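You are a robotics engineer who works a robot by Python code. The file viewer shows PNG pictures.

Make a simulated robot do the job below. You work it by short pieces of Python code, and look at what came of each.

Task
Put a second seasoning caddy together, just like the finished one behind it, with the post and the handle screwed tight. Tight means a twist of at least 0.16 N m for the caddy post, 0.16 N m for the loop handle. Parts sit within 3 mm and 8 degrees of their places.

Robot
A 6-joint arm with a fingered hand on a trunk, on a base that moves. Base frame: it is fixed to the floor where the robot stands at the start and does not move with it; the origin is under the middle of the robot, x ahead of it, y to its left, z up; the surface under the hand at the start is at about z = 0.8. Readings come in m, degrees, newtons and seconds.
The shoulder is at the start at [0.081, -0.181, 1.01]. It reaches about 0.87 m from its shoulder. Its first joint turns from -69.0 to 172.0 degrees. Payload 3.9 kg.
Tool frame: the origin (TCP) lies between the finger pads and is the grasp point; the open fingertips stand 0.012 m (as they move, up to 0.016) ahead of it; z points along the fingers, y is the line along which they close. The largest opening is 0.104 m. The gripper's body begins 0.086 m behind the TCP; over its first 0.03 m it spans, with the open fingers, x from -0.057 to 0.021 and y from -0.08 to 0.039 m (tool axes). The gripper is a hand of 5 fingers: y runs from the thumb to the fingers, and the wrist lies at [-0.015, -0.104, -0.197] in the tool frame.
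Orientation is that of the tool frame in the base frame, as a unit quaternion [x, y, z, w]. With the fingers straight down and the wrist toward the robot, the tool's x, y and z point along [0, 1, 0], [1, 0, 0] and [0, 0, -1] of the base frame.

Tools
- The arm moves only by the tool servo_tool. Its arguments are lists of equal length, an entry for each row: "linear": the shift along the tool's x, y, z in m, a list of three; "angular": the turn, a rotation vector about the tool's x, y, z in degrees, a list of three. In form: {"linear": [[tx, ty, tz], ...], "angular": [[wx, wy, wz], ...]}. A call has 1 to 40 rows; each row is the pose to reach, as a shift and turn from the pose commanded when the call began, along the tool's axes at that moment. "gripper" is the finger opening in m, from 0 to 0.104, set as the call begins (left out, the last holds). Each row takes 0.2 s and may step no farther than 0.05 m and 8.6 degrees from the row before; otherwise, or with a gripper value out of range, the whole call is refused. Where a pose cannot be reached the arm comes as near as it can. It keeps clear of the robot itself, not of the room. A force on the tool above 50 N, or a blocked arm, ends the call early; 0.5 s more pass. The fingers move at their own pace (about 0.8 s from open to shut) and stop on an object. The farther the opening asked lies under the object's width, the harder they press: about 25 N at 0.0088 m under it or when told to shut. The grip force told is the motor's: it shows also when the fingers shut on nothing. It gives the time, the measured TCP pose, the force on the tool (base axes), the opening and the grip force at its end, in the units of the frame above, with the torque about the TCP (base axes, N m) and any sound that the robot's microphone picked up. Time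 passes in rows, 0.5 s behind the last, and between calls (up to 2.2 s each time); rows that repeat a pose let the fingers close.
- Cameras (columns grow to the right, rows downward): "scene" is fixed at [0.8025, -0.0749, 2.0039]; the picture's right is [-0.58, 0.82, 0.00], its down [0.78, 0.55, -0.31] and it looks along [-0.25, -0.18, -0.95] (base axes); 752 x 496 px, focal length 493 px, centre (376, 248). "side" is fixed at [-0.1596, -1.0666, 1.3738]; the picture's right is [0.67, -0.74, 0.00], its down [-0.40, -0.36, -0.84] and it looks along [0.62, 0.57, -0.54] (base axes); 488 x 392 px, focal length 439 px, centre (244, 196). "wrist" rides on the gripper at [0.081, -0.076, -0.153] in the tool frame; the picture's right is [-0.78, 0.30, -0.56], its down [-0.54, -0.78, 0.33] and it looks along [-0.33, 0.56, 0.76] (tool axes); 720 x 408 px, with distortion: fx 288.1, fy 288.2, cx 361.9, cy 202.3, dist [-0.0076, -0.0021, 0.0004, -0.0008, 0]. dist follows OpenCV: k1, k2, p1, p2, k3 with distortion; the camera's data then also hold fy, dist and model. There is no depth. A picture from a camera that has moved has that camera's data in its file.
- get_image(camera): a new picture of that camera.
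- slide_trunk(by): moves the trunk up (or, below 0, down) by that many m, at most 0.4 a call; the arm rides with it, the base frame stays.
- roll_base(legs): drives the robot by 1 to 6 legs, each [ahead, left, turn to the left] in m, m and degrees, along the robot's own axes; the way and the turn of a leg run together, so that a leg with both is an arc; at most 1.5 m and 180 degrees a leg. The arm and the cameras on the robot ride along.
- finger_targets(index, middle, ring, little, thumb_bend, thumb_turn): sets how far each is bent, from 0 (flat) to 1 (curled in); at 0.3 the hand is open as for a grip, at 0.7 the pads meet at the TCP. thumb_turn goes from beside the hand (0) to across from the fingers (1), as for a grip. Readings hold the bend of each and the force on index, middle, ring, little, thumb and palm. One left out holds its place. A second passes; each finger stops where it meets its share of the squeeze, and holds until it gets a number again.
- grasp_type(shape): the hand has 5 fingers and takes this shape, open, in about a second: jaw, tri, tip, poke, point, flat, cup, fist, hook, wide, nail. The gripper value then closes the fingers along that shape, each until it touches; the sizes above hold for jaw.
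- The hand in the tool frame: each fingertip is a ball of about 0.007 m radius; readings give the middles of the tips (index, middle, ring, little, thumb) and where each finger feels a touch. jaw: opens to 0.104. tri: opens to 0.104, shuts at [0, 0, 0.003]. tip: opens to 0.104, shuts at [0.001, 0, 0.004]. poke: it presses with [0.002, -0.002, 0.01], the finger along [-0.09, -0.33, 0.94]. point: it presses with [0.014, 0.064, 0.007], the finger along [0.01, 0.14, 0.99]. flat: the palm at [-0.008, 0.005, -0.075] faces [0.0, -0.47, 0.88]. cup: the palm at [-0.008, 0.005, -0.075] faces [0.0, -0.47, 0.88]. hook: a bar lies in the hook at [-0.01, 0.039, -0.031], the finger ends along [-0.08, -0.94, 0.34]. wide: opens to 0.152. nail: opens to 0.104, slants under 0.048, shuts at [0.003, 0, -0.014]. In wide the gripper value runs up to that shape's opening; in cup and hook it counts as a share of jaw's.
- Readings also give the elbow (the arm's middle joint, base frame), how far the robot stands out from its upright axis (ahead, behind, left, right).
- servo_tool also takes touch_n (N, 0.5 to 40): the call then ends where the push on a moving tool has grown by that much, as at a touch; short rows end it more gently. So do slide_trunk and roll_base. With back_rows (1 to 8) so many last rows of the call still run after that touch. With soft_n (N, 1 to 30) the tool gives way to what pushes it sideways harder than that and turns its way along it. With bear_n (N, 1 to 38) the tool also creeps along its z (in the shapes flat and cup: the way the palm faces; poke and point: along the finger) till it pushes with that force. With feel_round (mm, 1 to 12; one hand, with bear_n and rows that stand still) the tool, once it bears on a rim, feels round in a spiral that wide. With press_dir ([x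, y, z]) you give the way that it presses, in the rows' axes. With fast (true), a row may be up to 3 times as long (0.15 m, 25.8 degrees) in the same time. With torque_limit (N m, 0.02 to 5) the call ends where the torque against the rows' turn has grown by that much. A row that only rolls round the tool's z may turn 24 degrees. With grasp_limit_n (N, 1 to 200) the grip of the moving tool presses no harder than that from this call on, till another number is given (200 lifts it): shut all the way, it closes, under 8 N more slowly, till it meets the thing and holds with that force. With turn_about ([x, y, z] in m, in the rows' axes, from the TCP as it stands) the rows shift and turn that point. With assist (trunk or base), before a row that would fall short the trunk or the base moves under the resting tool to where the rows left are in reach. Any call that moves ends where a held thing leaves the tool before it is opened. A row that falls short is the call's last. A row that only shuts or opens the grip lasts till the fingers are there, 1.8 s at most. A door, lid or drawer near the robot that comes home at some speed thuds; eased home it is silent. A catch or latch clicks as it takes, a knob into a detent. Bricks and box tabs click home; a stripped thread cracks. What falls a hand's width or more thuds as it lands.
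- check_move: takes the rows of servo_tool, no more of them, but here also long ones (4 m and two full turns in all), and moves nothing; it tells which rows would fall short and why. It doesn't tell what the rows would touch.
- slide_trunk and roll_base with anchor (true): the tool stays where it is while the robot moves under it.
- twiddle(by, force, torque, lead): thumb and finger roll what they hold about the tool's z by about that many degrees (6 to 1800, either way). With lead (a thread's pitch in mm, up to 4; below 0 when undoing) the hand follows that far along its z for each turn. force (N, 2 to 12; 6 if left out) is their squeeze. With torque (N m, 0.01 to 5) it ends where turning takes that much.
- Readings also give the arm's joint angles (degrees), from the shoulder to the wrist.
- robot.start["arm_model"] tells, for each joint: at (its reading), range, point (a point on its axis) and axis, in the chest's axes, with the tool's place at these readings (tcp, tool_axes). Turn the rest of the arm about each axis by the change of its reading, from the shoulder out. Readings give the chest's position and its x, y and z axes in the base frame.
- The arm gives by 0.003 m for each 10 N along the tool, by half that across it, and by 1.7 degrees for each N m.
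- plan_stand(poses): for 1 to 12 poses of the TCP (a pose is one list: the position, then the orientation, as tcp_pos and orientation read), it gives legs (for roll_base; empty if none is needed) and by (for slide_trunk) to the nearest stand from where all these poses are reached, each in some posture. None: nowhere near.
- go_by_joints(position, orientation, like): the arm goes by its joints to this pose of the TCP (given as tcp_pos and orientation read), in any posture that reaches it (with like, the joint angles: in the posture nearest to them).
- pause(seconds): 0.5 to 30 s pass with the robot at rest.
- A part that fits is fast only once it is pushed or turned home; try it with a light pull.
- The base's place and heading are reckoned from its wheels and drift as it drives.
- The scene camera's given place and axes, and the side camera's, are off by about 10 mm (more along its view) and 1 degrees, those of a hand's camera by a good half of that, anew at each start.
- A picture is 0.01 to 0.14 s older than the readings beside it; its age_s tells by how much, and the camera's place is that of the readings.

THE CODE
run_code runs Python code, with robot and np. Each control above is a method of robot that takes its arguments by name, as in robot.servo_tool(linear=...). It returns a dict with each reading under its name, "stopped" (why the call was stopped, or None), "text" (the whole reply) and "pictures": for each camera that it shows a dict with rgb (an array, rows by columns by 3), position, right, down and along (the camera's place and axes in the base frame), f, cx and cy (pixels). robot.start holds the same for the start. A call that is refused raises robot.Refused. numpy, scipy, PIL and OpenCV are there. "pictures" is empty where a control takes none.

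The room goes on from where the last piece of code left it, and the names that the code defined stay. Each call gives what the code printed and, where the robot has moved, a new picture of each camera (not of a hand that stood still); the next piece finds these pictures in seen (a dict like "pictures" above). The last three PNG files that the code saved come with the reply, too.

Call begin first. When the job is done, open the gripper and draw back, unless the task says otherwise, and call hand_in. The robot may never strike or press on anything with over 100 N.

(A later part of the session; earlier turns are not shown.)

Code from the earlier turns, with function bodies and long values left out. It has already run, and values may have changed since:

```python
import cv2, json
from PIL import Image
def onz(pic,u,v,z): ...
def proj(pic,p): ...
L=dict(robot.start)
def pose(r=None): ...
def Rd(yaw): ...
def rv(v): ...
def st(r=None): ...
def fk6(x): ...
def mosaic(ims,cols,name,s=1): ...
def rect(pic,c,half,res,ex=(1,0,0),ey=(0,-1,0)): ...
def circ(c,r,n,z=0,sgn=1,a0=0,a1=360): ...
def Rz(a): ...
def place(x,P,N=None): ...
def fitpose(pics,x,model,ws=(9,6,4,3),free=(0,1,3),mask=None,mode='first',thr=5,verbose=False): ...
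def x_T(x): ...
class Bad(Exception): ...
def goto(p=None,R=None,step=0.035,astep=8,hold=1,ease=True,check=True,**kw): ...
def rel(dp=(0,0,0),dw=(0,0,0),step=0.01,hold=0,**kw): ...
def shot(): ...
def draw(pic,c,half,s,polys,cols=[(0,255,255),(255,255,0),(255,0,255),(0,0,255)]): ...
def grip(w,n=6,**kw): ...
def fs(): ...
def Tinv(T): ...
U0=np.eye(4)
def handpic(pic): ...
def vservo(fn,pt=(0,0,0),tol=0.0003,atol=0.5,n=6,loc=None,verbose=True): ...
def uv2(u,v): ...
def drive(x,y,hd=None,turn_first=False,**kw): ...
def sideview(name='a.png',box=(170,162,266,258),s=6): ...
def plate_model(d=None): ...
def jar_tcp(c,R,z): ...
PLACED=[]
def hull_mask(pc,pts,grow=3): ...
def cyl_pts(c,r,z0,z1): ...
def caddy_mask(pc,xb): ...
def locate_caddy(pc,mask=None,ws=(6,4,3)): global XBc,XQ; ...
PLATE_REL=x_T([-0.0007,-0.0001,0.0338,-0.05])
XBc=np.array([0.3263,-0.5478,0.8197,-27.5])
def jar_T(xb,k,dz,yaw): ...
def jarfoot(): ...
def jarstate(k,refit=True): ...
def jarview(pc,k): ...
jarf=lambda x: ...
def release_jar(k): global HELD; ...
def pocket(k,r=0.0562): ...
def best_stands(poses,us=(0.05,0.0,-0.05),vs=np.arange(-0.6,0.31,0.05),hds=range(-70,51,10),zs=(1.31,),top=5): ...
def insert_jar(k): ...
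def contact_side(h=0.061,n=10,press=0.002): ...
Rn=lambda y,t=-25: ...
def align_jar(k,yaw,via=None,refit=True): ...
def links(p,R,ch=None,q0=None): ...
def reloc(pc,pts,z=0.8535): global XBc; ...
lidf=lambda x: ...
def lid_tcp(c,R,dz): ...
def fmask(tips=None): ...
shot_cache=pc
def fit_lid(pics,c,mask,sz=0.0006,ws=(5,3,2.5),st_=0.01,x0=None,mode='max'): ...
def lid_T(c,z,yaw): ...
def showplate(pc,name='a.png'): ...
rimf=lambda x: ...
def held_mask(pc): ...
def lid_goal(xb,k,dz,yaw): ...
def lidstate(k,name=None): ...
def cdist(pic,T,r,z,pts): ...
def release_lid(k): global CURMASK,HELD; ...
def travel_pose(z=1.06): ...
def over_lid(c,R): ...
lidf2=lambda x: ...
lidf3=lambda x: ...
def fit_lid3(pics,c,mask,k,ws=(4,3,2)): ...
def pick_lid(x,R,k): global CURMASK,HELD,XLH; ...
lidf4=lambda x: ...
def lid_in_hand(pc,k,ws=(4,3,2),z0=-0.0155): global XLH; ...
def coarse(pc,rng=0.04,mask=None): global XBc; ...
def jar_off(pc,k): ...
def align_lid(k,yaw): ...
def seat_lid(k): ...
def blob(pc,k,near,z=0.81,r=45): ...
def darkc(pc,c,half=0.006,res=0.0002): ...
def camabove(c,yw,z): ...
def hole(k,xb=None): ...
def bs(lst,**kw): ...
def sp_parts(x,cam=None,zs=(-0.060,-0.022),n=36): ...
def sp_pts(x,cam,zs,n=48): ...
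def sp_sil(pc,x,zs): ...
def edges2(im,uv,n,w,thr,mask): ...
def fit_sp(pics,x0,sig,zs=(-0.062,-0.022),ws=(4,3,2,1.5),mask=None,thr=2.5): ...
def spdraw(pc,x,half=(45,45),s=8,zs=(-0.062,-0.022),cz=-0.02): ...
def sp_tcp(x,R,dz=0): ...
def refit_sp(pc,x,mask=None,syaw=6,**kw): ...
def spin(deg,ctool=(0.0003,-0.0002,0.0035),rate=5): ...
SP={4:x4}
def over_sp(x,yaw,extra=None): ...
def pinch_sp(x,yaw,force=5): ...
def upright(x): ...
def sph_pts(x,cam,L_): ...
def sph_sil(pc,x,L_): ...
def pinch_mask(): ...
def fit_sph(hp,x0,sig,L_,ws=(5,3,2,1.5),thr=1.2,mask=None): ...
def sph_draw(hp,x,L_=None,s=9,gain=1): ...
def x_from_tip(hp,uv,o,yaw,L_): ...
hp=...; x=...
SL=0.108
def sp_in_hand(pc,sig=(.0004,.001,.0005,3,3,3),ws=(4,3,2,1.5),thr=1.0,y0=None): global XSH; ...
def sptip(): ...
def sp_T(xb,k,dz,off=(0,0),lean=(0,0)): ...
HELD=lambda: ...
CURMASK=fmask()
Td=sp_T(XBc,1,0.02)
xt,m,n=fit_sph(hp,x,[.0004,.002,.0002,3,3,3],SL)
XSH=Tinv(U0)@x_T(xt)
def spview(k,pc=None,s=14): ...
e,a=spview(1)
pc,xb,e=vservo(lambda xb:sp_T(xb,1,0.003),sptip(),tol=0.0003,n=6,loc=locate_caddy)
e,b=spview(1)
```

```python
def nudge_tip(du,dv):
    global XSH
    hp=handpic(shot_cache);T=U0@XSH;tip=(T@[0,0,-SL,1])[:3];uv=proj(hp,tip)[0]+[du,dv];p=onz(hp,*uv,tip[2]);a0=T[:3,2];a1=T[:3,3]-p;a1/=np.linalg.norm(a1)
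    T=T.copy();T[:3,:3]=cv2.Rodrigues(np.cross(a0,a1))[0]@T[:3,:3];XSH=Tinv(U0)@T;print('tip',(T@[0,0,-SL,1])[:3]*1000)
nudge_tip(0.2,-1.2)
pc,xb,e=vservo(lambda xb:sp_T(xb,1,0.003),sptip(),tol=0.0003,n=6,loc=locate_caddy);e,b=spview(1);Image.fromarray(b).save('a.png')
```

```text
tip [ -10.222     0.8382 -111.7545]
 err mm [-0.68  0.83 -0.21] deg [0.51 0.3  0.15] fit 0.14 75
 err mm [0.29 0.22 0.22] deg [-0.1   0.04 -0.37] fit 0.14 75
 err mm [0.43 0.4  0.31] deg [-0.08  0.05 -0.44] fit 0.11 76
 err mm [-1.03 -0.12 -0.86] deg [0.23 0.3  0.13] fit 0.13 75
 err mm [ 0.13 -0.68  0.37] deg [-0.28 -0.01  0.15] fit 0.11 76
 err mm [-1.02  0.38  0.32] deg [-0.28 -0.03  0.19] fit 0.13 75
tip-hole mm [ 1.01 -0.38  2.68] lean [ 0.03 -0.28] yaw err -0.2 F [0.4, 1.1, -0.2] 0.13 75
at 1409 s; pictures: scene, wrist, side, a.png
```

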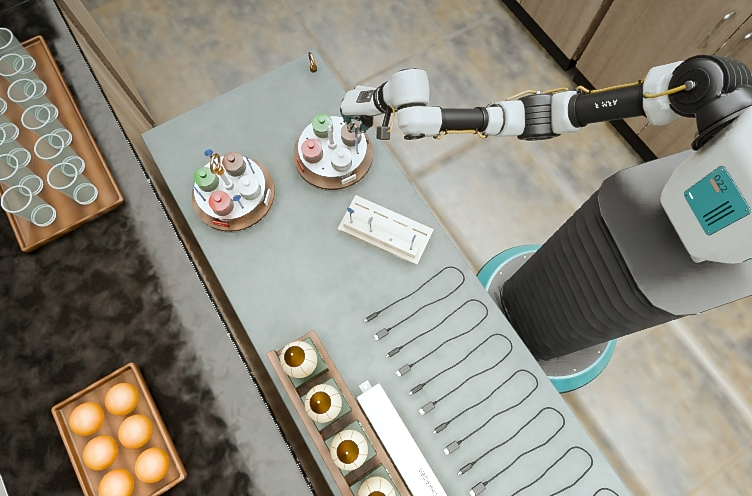

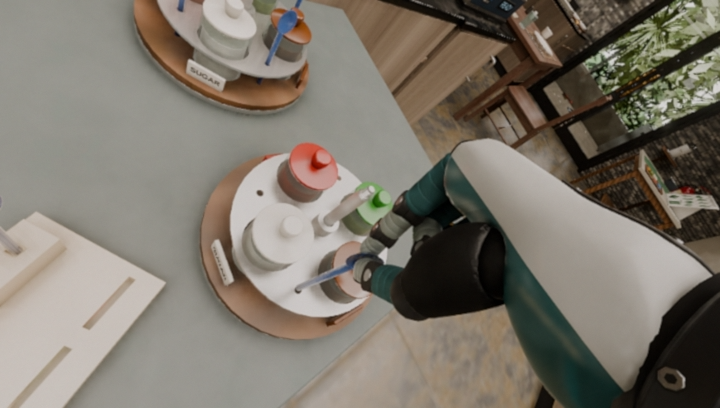

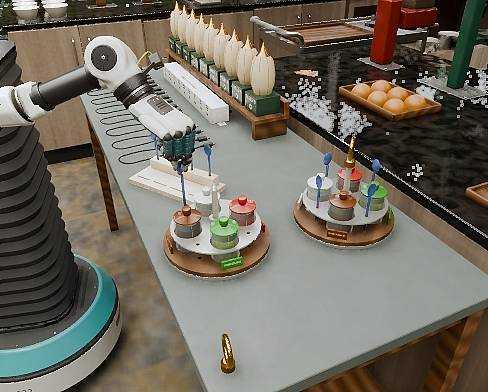

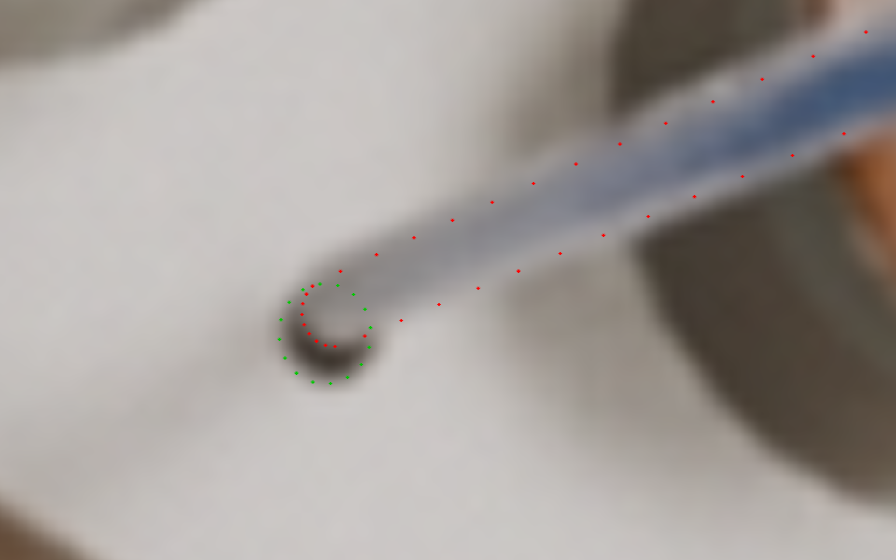

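```python
def fine(k,dz,tol=0.00035,n=8,g=0.55,off=(0,0)):
    for i in range(n):
        pc=shot();xb,m,_=locate_caddy(pc,CURMASK);tip=(pc['T']@XSH@[0,0,-SL,1])[:3];h=place(XQ,(Rz(45+90*k)@[0.071,0,0])[None])[0];e=h+[off[0],off[1],dz]-tip;print('  e',(e*1000).round(2))
        if np.linalg.norm(e[:2])<tol and abs(e[2])<0.0012:return True
        rel(e*[g,g,0.7],hold=2)
    return False
if fine(1,0.0025):
    r=rel([0,0,-0.010],step=0.0008,touch_n=0.9)
e,b=spview(1);Image.fromarray(b).save('a.png');fs()
```

```text
e [-0.99  0.39 -0.19]
  e [ 0.05  0.09 -0.16]
tip-hole mm [-0.77  0.05 -6.7 ] lean [-0.03 -0.28] yaw err -0.1 F [-0.2, 0.2, 0.2] 0.12 74
w 0.0003 g 6.2 ff [5.6, 0.0, 0.0, 0.1, 5.6, 0.0] tips [[0.9, 5.6, 3.9], [-7.5, -1.6, -59.0], [-0.1, -9.2, 2.9]] F [-0.2, 0.2, 0.2] M [0.05, -0.04, 0.01]
at 1413 s; pictures: scene, wrist, side, a.png
```

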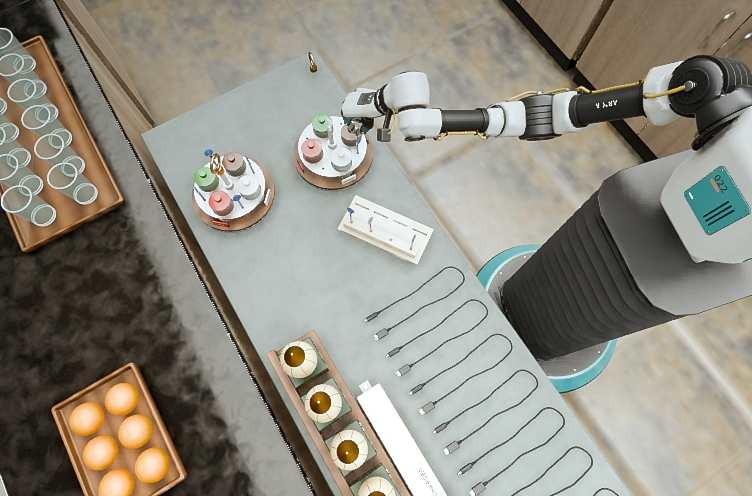

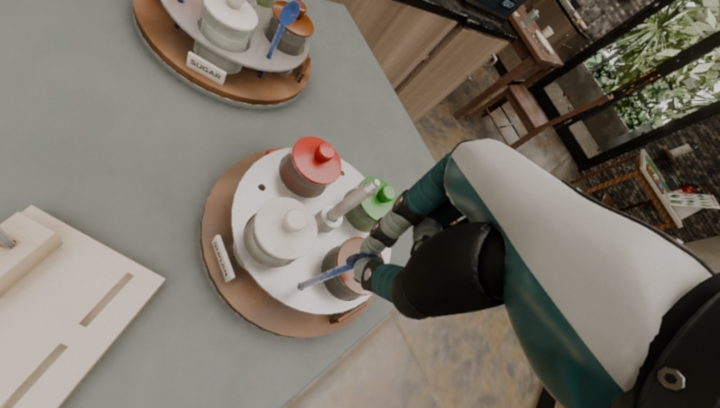

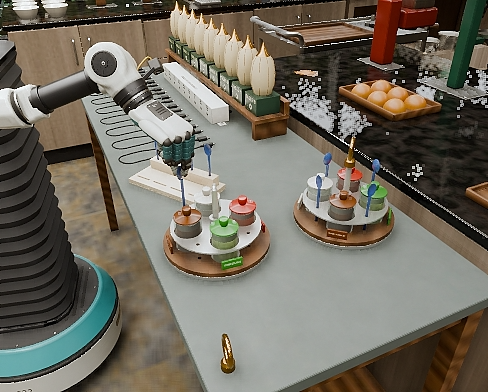

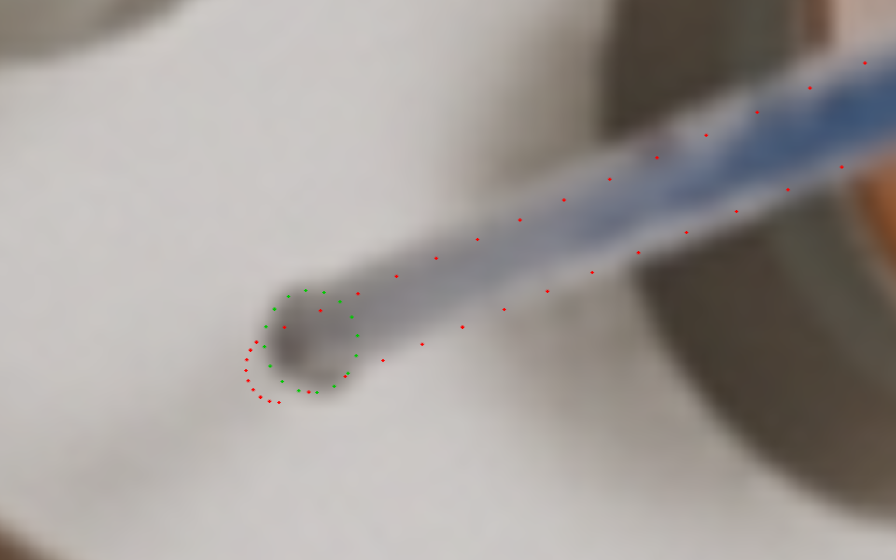

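```python
r=rel([0.0005,0,-0.023],step=0.002,touch_n=1.2);e,a=spview(1)
if not r['stopped']:
    fine(1,-0.030,tol=0.0005,off=(-0.0002,-0.0004),n=4)
    r=rel([0,0,-0.017],step=0.0008,touch_n=0.9)
e,b=spview(1);mosaic([a,b],1,'a.png');fs();sideview('b.png',(160,150,280,280),6)
```

```text
tip-hole mm [ -0.66   0.39 -30.56] lean [ 0.09 -0.31] yaw err -0.1 F [-0.3, 0.4, -1.7] 0.14 72
  e [ 0.48 -0.79  0.52]
  e [-0.46  0.35  0.29]
  e [-0.12 -0.17 -0.39]
STOPPED: stopped in row 21: the force on the tool changed by as much as was asked; the commanded pose now lies on the row's line, as far along as the tool got
tip-hole mm [  0.26  -0.34 -43.49] lean [ 0.11 -0.26] yaw err -0.0 F [0.5, -0.6, 0.7] 0.13 68
w 0.0003 g 6.0 ff [5.7, 0.1, 0.0, 0.1, 5.7, 0.0] tips [[0.9, 5.6, 3.9], [-7.5, -1.6, -59.0], [-0.1, -9.2, 2.9]] F [0.5, -0.6, 0.7] M [0.02, 0.01, -0.01]
at 1422 s; pictures: scene, wrist, side, a.png, b.png
```

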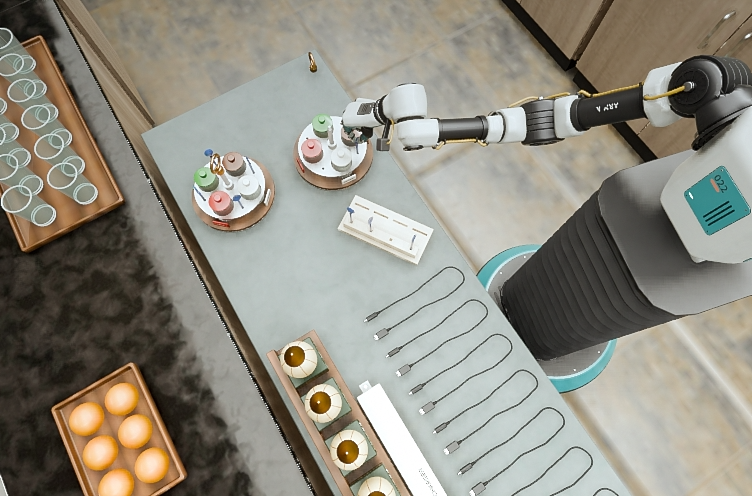

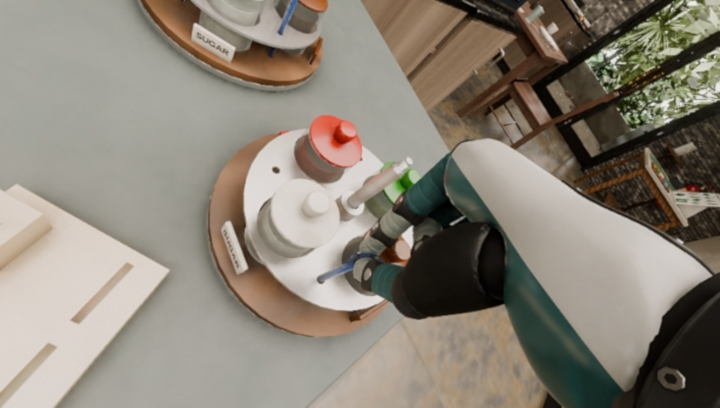

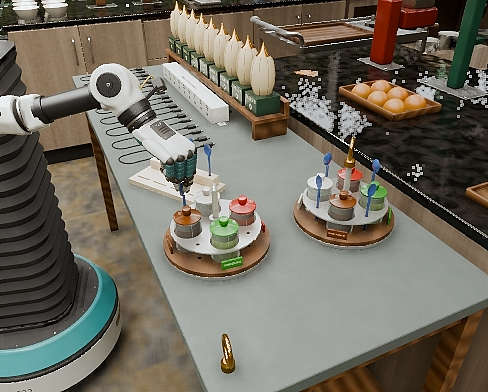

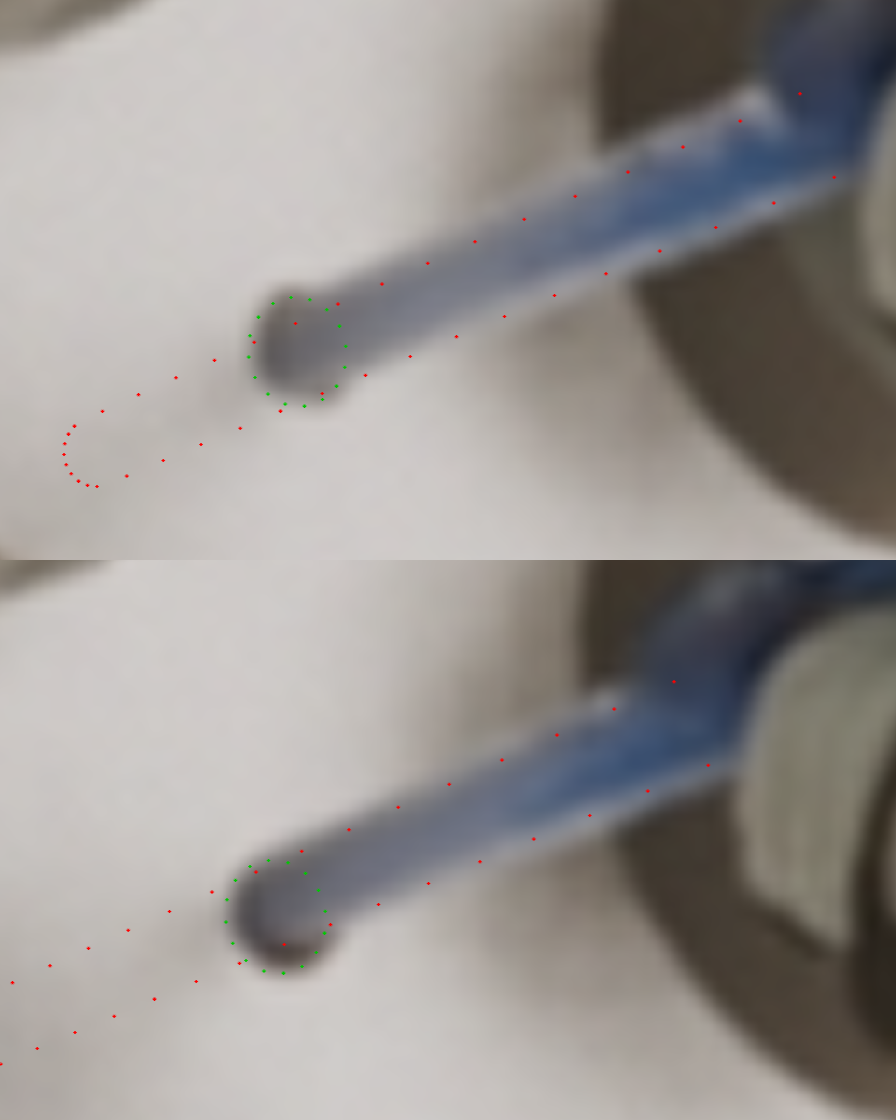

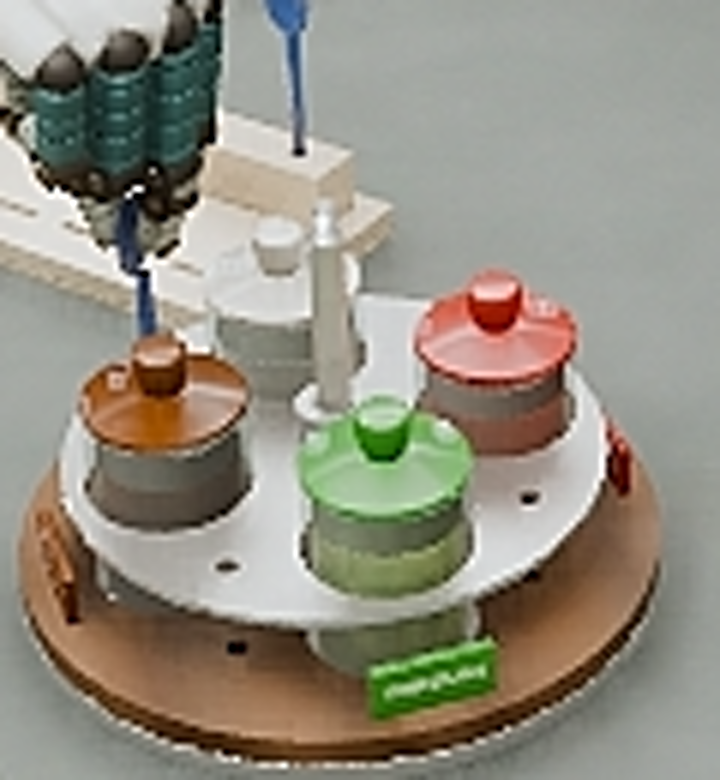

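```python
def release_sp(k):
    global HELD,CURMASK
    grip(0.026,n=5);HELD=None;CURMASK=fmask();p1_=shot();rel([0,0,0.03],step=0.005,touch_n=1.5);p2_=shot();rel([0,0,0.04],step=0.012)
    h=hole(k);x,m,n=fit_sp([p1_,p2_],np.r_[h[:2],0.918,XBc[3]+45+90*k+180,0,0],[.003,.003,.002,10,2,2],mask=CURMASK,zs=(-0.058,-0.022))
    print('spoon rel',((x[:3]-h)*1000).round(1),'z %.4f'%x[2],'yaw err %.1f'%(x[3]-(XBc[3]+45+90*k+180)),x[4:].round(1),m,n)
    PLACED.append(((Rz(45+90*k)@[0.071,0,0])[:2],0.005,0.034,0.085));PLACED.append(((Rz(45+90*k)@[0.071,0,0])[:2],0.013,0.08,0.116))
    return np.hstack([spdraw(p,x,(40,40),6) for p in(p1_,p2_)])
def topview(k,yaw,z=0.985):
    h=hole(k);p=camabove(h[:2],yaw,z);goto([p[0],p[1],max(z,pose()[0][2])],Rd(yaw),step=0.02,astep=6);goto(p,Rd(yaw),touch_n=2);pc=shot();xb,m,n=locate_caddy(pc,CURMASK);print(xb,m,n)
    a=np.radians(xb[3]+45+90*k);r_=np.array([np.cos(a),np.sin(a),0]);t_=np.array([r_[1],-r_[0],0]);im=rect(pc,np.r_[hole(k)[:2],0.918],0.024,0.0001,t_,-r_).copy()
    for y in(190,290):cv2.line(im,(0,y),(480,y),(255,255,0),1)
    return im
a=release_sp(1);b=topview(1,-70);mosaic([np.hstack([a,b[:480,:480]])],1,'a.png')
```

```text
spoon rel [ 0.1 -0.8 97.7] z 0.9174 yaw err 5.3 [ 0.3 -0.2] 0.33 136
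[  0.3087  -0.5496   0.8203 -28.317 ] 0.07503338889392279 105
at 1429 s; pictures: scene, wrist, side, a.png
```

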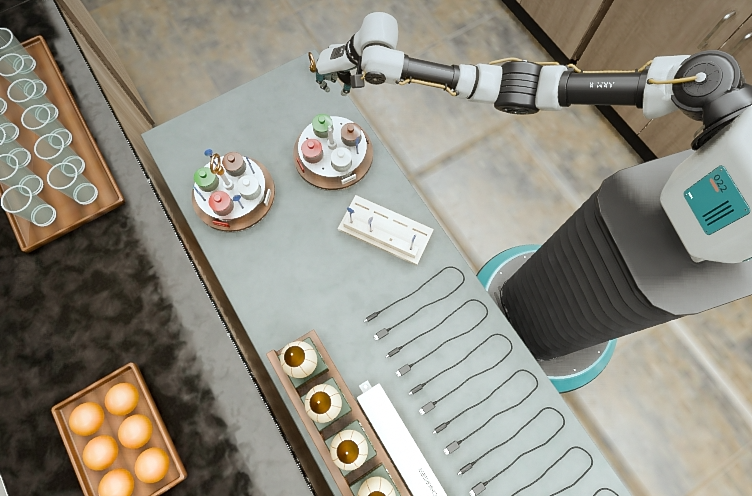

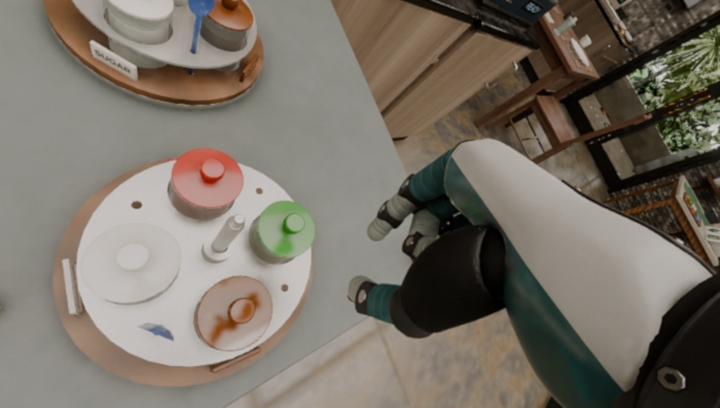

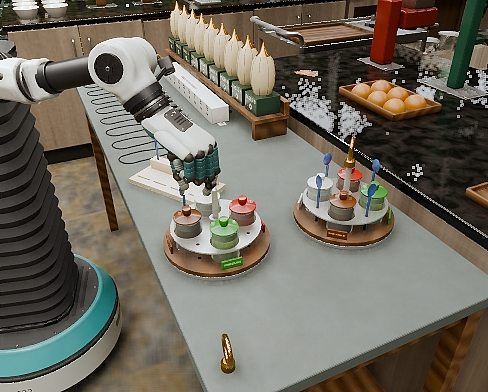

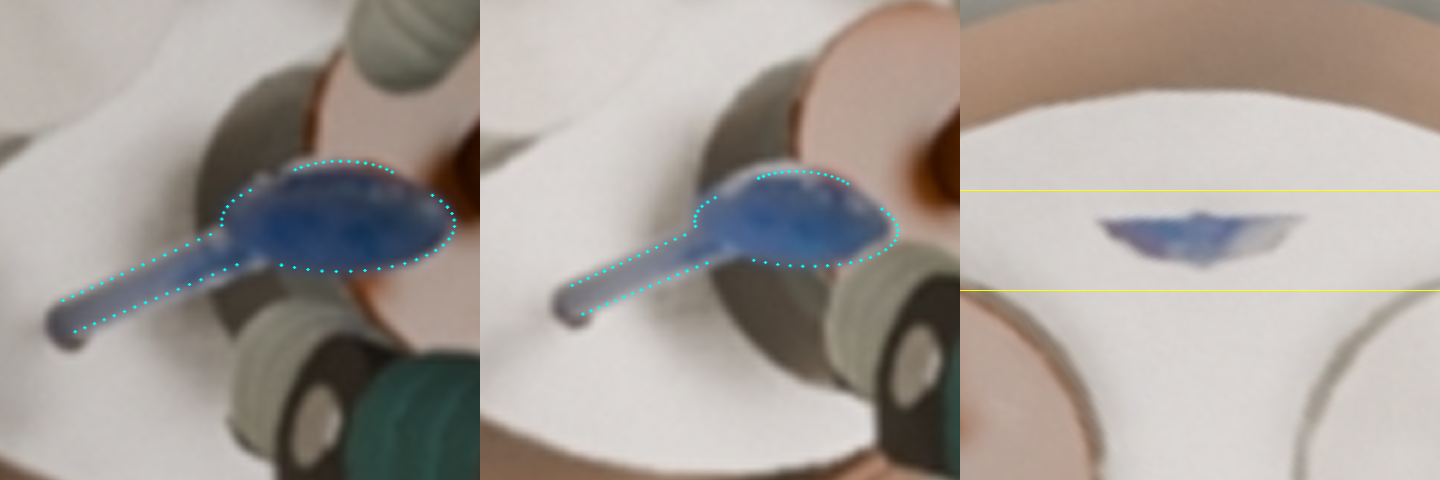

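```python
x1=np.r_[SP[2][:2]+(SP[2][:2]-SP[4][:2])/2,0.9115,10,0,0];print(x1)
o=bs([(x1,10,0.915,1.07),(hole(2),17,0.92,1.07)]);print(o)
print(bs([(x1,10,0.915,1.07)]),bs([(hole(2),17,0.92,1.07)]))
```

```text
[ 0.4543 -0.3911  0.9115 10.      0.      0.    ]
[(7.5, 0, 0.1, -30, [41.0, 47.0, 0.0, 75.0, 72.0, -98.0, -49.0]), (6.6, -0.05, 0.1, -30, [55.0, 38.0, 0.0, 58.0, 58.0, -99.0, -57.0])]
[(23.2, -0.1, 0.1, -10, [47.0, 32.0, 0.0, 74.0, 43.0, -90.0, -25.0]), (22.8, -0.1, -0.5, 40, [43.0, 24.0, 0.0, 80.0, 7.0, -89.0, 21.0])] [(19.6, -0.15, -0.2, -10, [32.0, 35.0, 0.0, 101.0, 52.0, -95.0, -14.0]), (19.2, -0.15, -0.8, 50, [32.0, 31.0, 0.0, 97.0, 12.0, -96.0, 29.0])]
at 1429 s; pictures: none, as the robot has not moved
```

```python
travel_pose(1.07);drive(*uv2(-0.08,0.05),-10);st()
grip(0.03,n=2)
goto(sp_tcp(x1,Rd(10),0.09),Rd(10),step=0.025);pc=shot();print(coarse(pc));showplate(pc,'b.png')
XB_ref=np.array([0.3092,-0.5493])
Image.fromarray(spdraw(pc,x1,(70,60),6)).save('a.png')
```

```text
odo [-0.0495, 0.0786, -9.7] uv [-0.0759  0.0535]
p [ 0.391  -0.3002  1.0714] yaw -9.7 z [ 0.002  0.001 -1.   ] F [0.0, 0.2, 0.5] M [0.03, 0.02, 0.0] w 0.0251 g 0.0 q [27.8, 18.8, 0.0, 117.3, 19.3, -106.1, 8.7]
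coarse 0.0065 0.005 780.0
yaw (999, np.float64(-6.0))
Traceback (most recent call last):
  File "code188", line 3, in <module>
    goto(sp_tcp(x1,Rd(10),0.09),Rd(10),step=0.025);pc=shot();print(coarse(pc));showplate(pc,'b.png')
                                                                   ~~~~~~^^^^
  File "code146", line 17, in coarse
    return locate_caddy(pc,CURMASK if mask is None else mask,ws=(4,3))
  File "code96", line 21, in locate_caddy
    if m>0.35 or k<35 or abs(x[2]-x0[2])>0.004:raise Bad('plate fit %s %.2f %d'%(x,m,k))
                                               ^^^^^^^^^^^^^^^^^^^^^^^^^^^^^^^^^^^^^^^^^
Bad: plate fit [  0.3306  -0.4658   0.9649 -82.6671] 0.81 16
at 1441 s; pictures: scene, wrist, side
```

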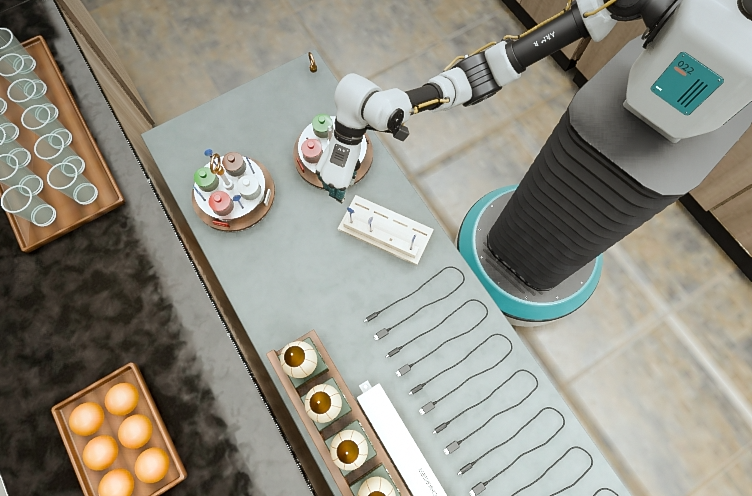

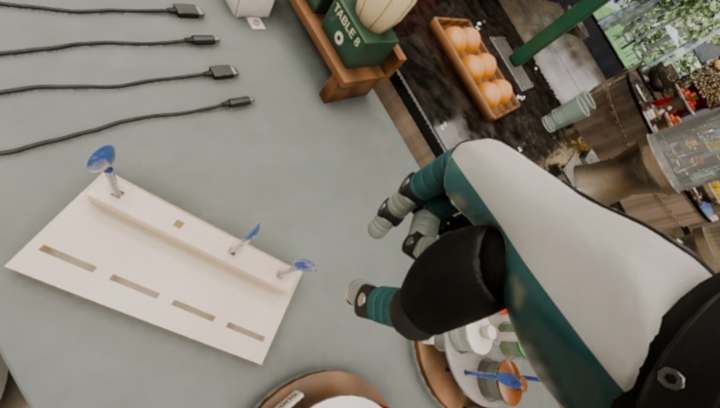

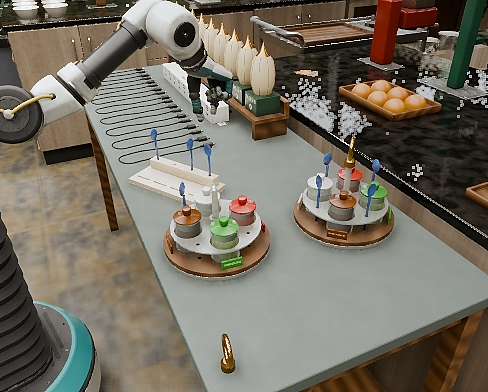

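```python
XBc=np.array([0.315,-0.545,0.8197,-28.3])
c=onz(pc,305,265.5,0.9115);print(c);x1[:2]=c[:2]+[0.001,0]
x1,b=over_sp(x1,10);Image.fromarray(b).save('b.png')
x1,XS=pinch_sp(x1,10,force=6)
def draw_out(x):
    upright(x);r=rel([0,0,0.045],step=0.003,touch_n=3);fs()
    if r['stopped']:raise Bad('stuck')
    rel([0,0,0.03],step=0.008,hold=1)
draw_out(x1);st()
```

```text
[ 0.4565 -0.3822  0.9115]
[ 0.4585 -0.3808  0.9114 13.3722 -1.751  -2.7969] 0.4 139
[ 0.4599 -0.3804  0.9114 11.0808 -1.7568 -1.8877] 0.29 73 [ 1.23  0.36 -1.12]
[ 0.4592 -0.3809  0.9114 11.9643 -1.5209 -1.6069] 0.27 73 [-0.11  0.21 -0.08]
w 0.0024 g 6.3 ff [5.3, 0.1, 0.0, 0.0, 5.2, 0.1] tips [[1.3, 8.5, 3.6], [-7.2, -2.0, -58.9], [-0.3, -6.9, 3.0]] F [-0.5, -0.2, 0.2] M [-0.01, -0.03, 0.04]
shift [ 1.716  -1.6242  0.    ]
w 0.001 g 6.3 ff [5.6, 0.1, 0.0, 0.0, 5.5, 0.0] tips [[1.3, 8.5, 3.6], [-7.2, -2.0, -58.9], [1.0, -7.7, 2.9]] F [0.2, 0.0, -0.7] M [0.02, 0.0, -0.03]
p [ 0.4591 -0.3836  0.9888] yaw 10.4 z [ 0.    -0.003 -1.   ] F [0.8, -0.8, -0.5] M [0.02, -0.01, 0.03] w 0.001 g 6.2 q [35.2, 26.5, 0.0, 83.9, 38.3, -84.7, -20.4]
at 1456 s; pictures: scene, wrist, side, b.png, a.png
```

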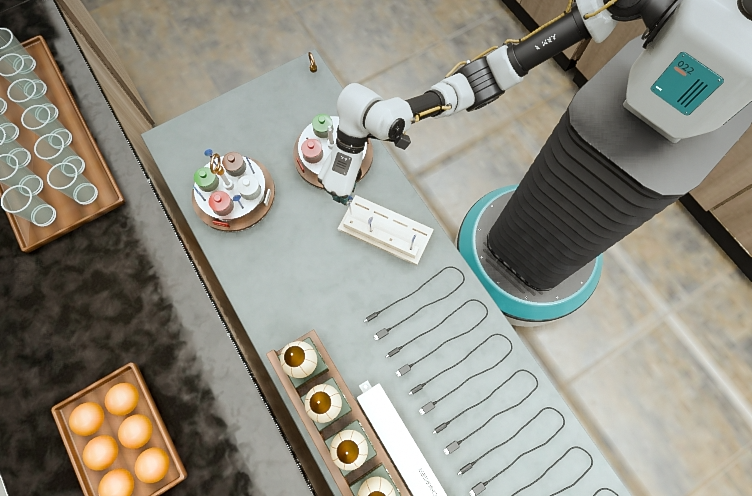

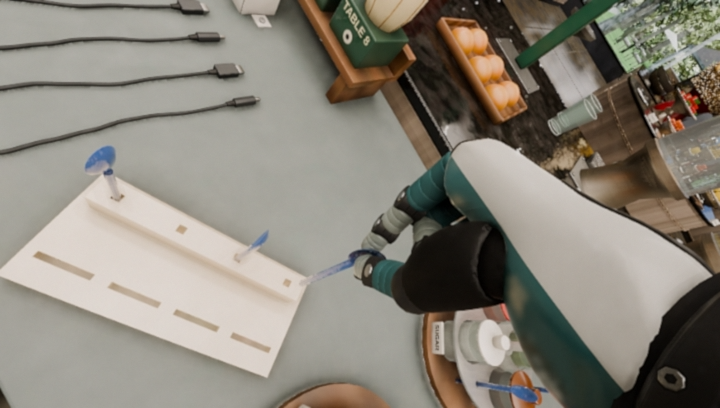

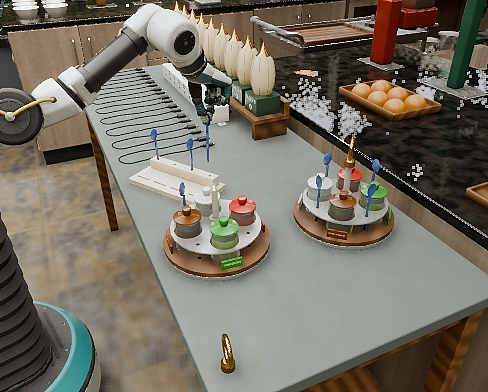

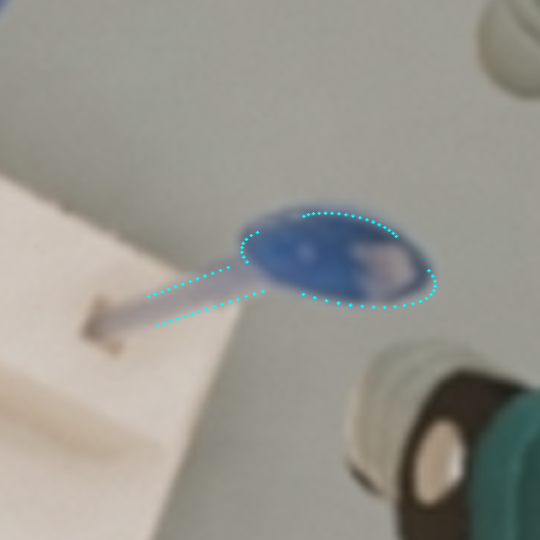

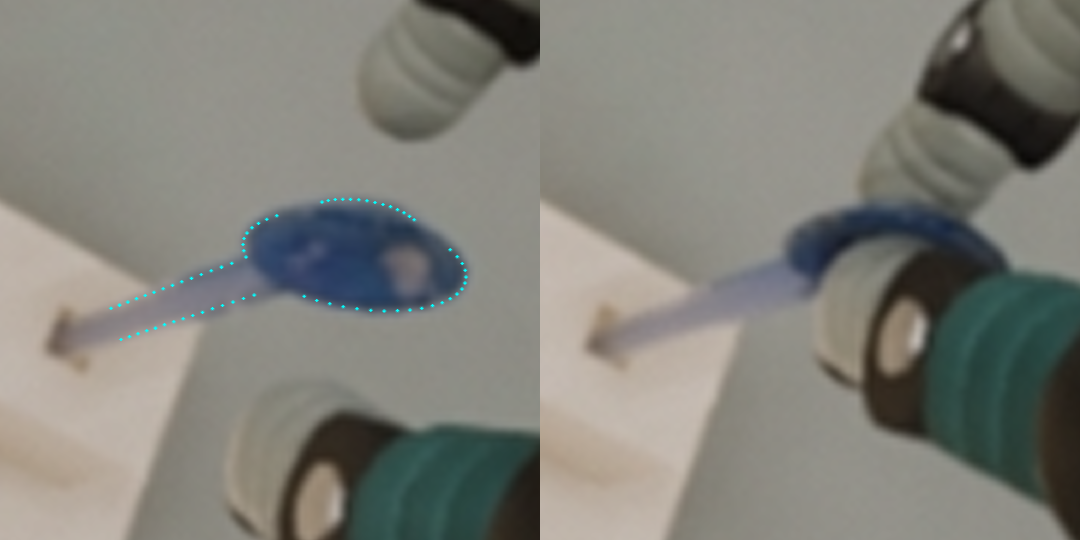

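```python
def measure_sp(yaw0=0,zo=-0.0035):
    global XSH
    pc=shot();hp=handpic(pc);im=pc['rgb'].astype(float);g=cv2.GaussianBlur(im[...,2]-im[...,0],(0,0),0.8);roi=g[255:315,275:335];bg=np.median(roi);m=(roi-bg>10).astype(np.uint8)
    n,lab,stt,cen=cv2.connectedComponentsWithStats(m);i=1+np.argmax(stt[1:,4]);ys,xs_=np.where(lab==i);j=xs_<=xs_.min()+3;uv=(275+xs_.min()+2.3,255+ys[j].mean());print('tip px',uv)
    t=np.array(L['fingertips']);ym=(t[0,1]+t[4,1])/2-0.0003
    x0=x_from_tip(hp,uv,np.array([ym,0.0005,zo]),yaw0,SL)
    x,m,k=fit_sph(hp,x0,[.0005,.002,.001,6,3,3],SL);XSH=Tinv(U0)@x_T(x)
    print('ym %.1f'%(ym*1000),'spoon',(x[:3]*1000).round(2),x[3:].round(1),m,k,'tip',((x_T(x)@[0,0,-SL,1])[:3]*1000).round(2));Image.fromarray(sph_draw(hp,x)).save('a.png')
goto([0.55,-0.40,0.99],Rd(0),step=0.015,hold=3);fs();measure_sp()
```

```text
w 0.001 g 6.1 ff [5.5, 0.0, 0.0, 0.1, 5.5, 0.0] tips [[1.3, 8.5, 3.6], [-7.2, -2.0, -58.9], [0.5, -7.5, 2.9]] F [0.7, 0.6, 0.4] M [-0.02, -0.01, 0.01]
tip px (np.float64(301.3), np.float64(282.3478260869565))
ym 0.2 spoon [ 0.27  0.8  -3.14] [ 0.6 -0.3  2.8] 0.13 (17, 30, 9) tip [  -4.93    0.32 -111.01]
at 1458 s; pictures: scene, wrist, side, a.png
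```

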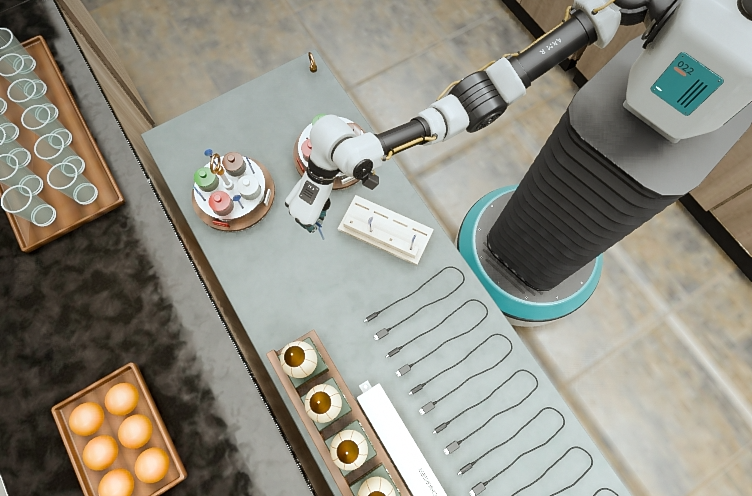

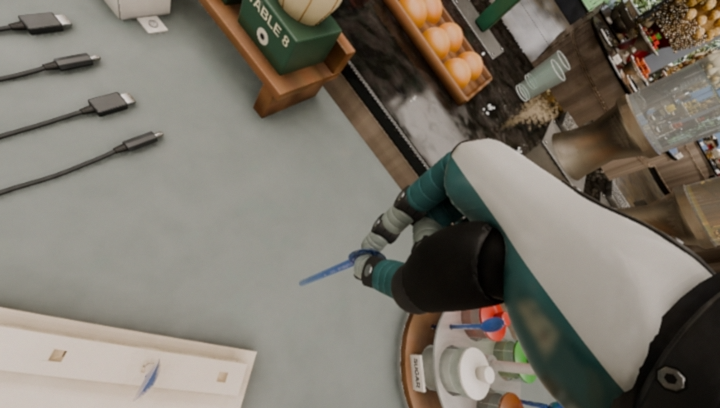

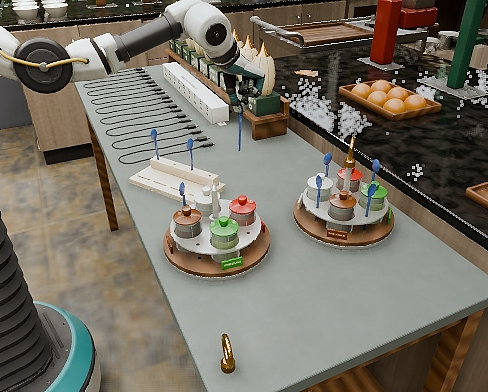

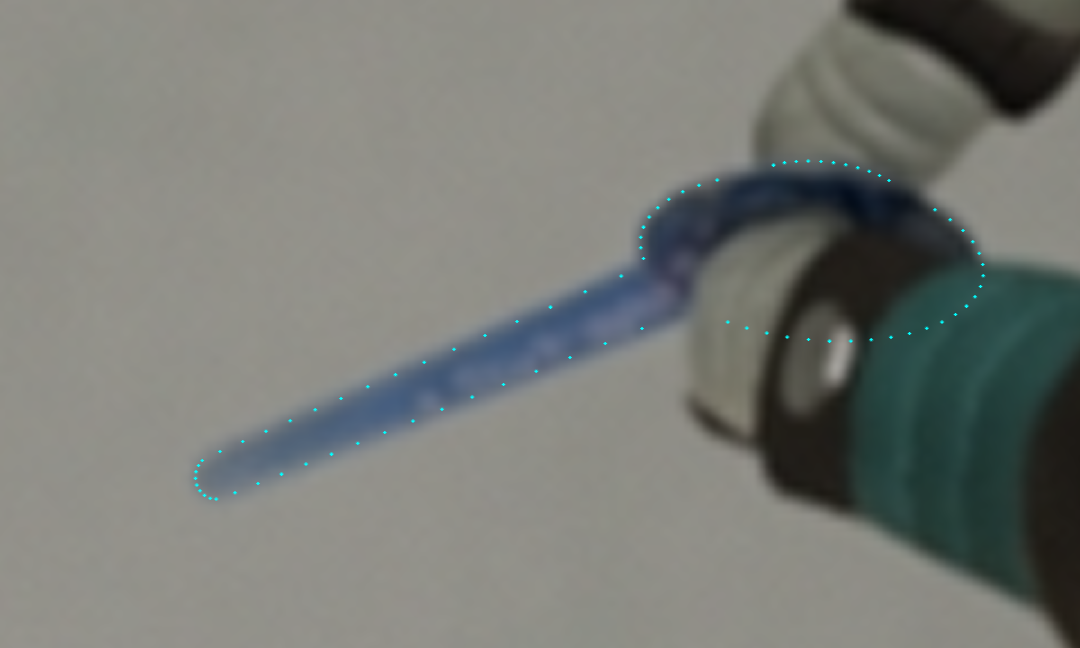

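```python
HELD=lambda:np.vstack([cyl_pts((0,0),.005,-SL-0.003,0),cyl_pts((0,0),.012,-0.016,0.016)])@XSH[:3,:3].T+XSH[:3,3]
CURMASK=fmask()
def approach_sp(k,swap=False):
    Td=sp_T(XBc,k,0.105);print(links(Td[:3,3],Td[:3,:3])[0]);goto(Td[:3,3]+[0,0,0.005],Td[:3,:3],step=0.02,astep=6);st()
    pc=shot();print(coarse(pc));showplate(pc,'b.png')
    Td=sp_T(XBc,k,0.105);goto(Td[:3,3],Td[:3,:3],step=0.01)
    Td=sp_T(XBc,k,0.025);r=goto(Td[:3,3],Td[:3,:3],step=0.01,touch_n=1.5,hold=2);fs()
    pc,xb,e=vservo(lambda xb:sp_T(xb,k,0.014),sptip(),tol=0.0007,n=4,loc=locate_caddy);e,a=spview(k);Image.fromarray(a).save('a.png')
goto([0.53,-0.38,1.09],Rd(-5),step=0.02)
travel_pose(1.09);drive(*uv2(-0.14,-0.2),-10);st()
approach_sp(2)
```

```text
odo [-0.2052, -0.1217, -9.7] uv [-0.1427 -0.1912]
p [ 0.2399 -0.5066  1.0904] yaw -9.8 z [-0.001  0.004 -1.   ] F [0.6, 0.1, -0.4] M [-0.01, 0.04, 0.01] w 0.002 g 6.3 q [30.7, 19.5, 0.0, 117.3, 20.7, -109.0, 9.5]
[ 28.  42.   0. 105.  57. -89. -10.]
p [ 0.246  -0.5666  1.0756] yaw 15.8 z [ 0.047  0.019 -0.999] F [-0.4, -0.3, -1.0] M [-0.03, -0.04, 0.01] w 0.0009 g 5.3 q [28.2, 41.3, 0.0, 106.5, 56.7, -90.1, -9.0]
coarse 0.0035 0.002 3025.3818
yaw (np.float32(114.01971), np.float64(-0.5))
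(array([  0.319 ,  -0.5429,   0.8201, -28.1679]), np.float64(0.08247601081051194), 73)
w 0.0012 g 6.1 ff [5.5, 0.0, 0.0, 0.0, 5.5, 0.0] tips [[1.3, 8.5, 3.6], [-7.2, -2.0, -58.9], [-0.5, -7.4, 3.4]] F [0.0, 0.1, 0.7] M [0.02, -0.01, 0.01]
 err mm [  3.18  -0.23 -10.18] deg [ 0.2  -0.2   0.53] fit 0.11 60
 err mm [-0.99  0.1  -0.56] deg [-0.24  0.05  0.19] fit 0.09 58
 err mm [-1.57  3.99  0.42] deg [-0.22  0.08 -3.64] fit 0.09 58
 err mm [ 0.32 -3.46 -0.06] deg [-0.4   0.1   2.53] fit 0.13 65
tip-hole mm [-2.58 10.04 14.01] lean [-0.11 -0.4 ] yaw err -8.2 F [-0.1, 0.8, 0.4] 0.15 73
at 1474 s; pictures: scene, wrist, side, b.png, a.png
```

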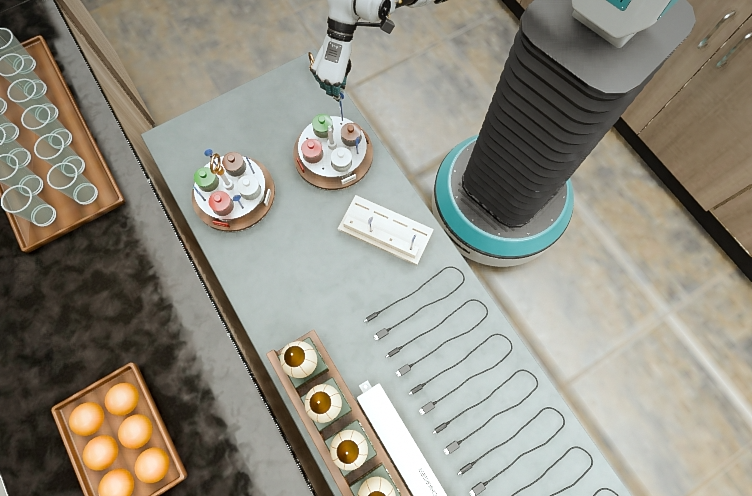

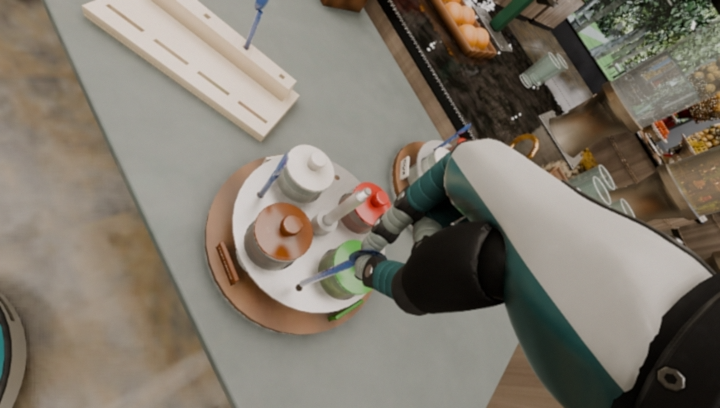

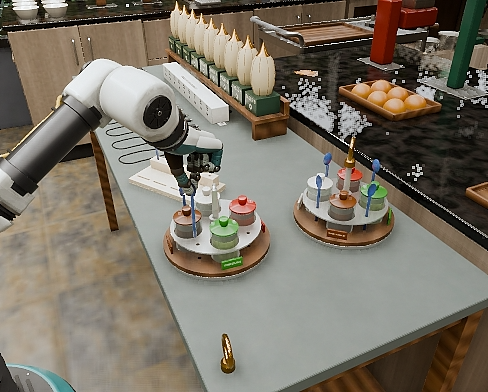

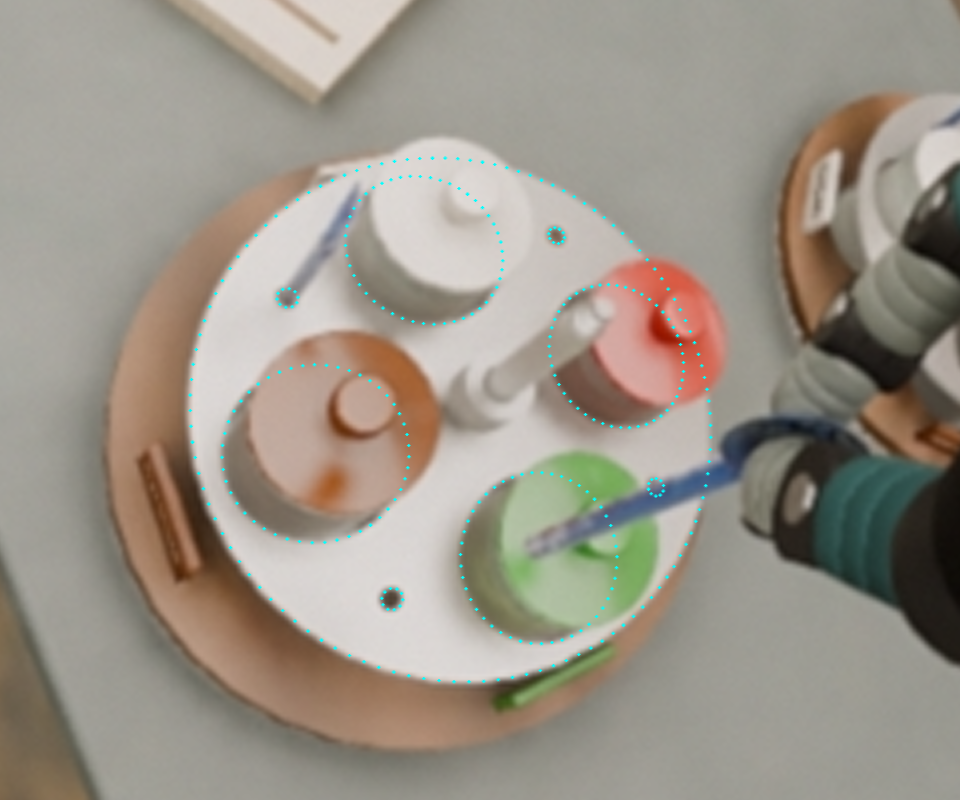

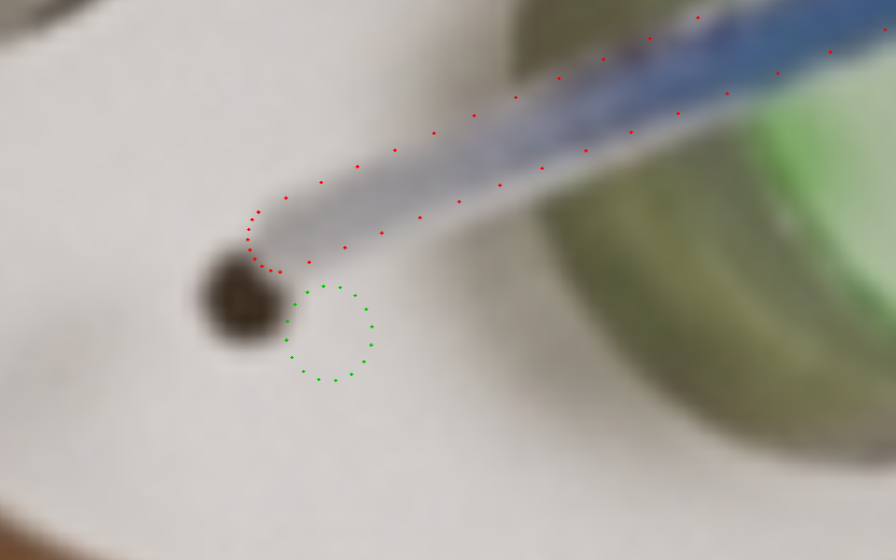

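```python
FIXYAW=None
def locate_caddy(pc,mask=None,ws=(6,4,3)):
    global XBc,XQ
    if FIXYAW is not None:XBc[3]=FIXYAW
    m_=caddy_mask(pc,XBc)
    if mask is not None:m_|=mask
    if HELD is not None:m_|=hull_mask(pc,HELD()@pc['T'][:3,:3].T+pc['T'][:3,3],3)
    T=x_T(XBc)@PLATE_REL;x0=np.r_[T[:3,3],XBc[3]+np.degrees(np.arctan2(PLATE_REL[1,0],PLATE_REL[0,0]))];fy=() if FIXYAW is not None else (3,)
    x,m,k=fitpose([pc],x0,plate_model(),ws=ws,mask=m_,free=(0,1)+fy,mode='near',thr=4)
    x,m,k=fitpose([pc],x,plate_model(),ws=(3,2.5),mask=m_,free=(0,1,2)+fy,mode='near',thr=4)
    if m>0.35 or k<35 or abs(x[2]-x0[2])>0.004:raise Bad('plate fit %s %.2f %d'%(x,m,k))
    XQ=x;T=x_T(x)@Tinv(PLATE_REL);xb=np.r_[T[:3,3],np.degrees(np.arctan2(T[1,0],T[0,0]))];XBc=np.r_[xb[:2],0.8197,xb[3]]
    return xb,m,k
FIXYAW=-28.17
pc,xb,e=vservo(lambda xb:sp_T(xb,2,0.016),sptip(),tol=0.0007,n=4,loc=locate_caddy);e,a=spview(2);Image.fromarray(a).save('a.png')
```

```text
err mm [ 0.42 -3.82  1.92] deg [-0.4   0.1   2.85] fit 0.11 59
 err mm [0.45 0.74 0.56] deg [ 0.6  -0.15  0.36] fit 0.08 59
 err mm [ 0.25 -0.6  -0.75] deg [-0.13 -0.02 -0.13] fit 0.09 59
tip-hole mm [-0.26  0.6  16.78] lean [ 0.02 -0.13] yaw err 0.1 F [1.1, 0.9, -0.5] 0.09 58
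at 1475 s; pictures: scene, wrist, side, a.png
```

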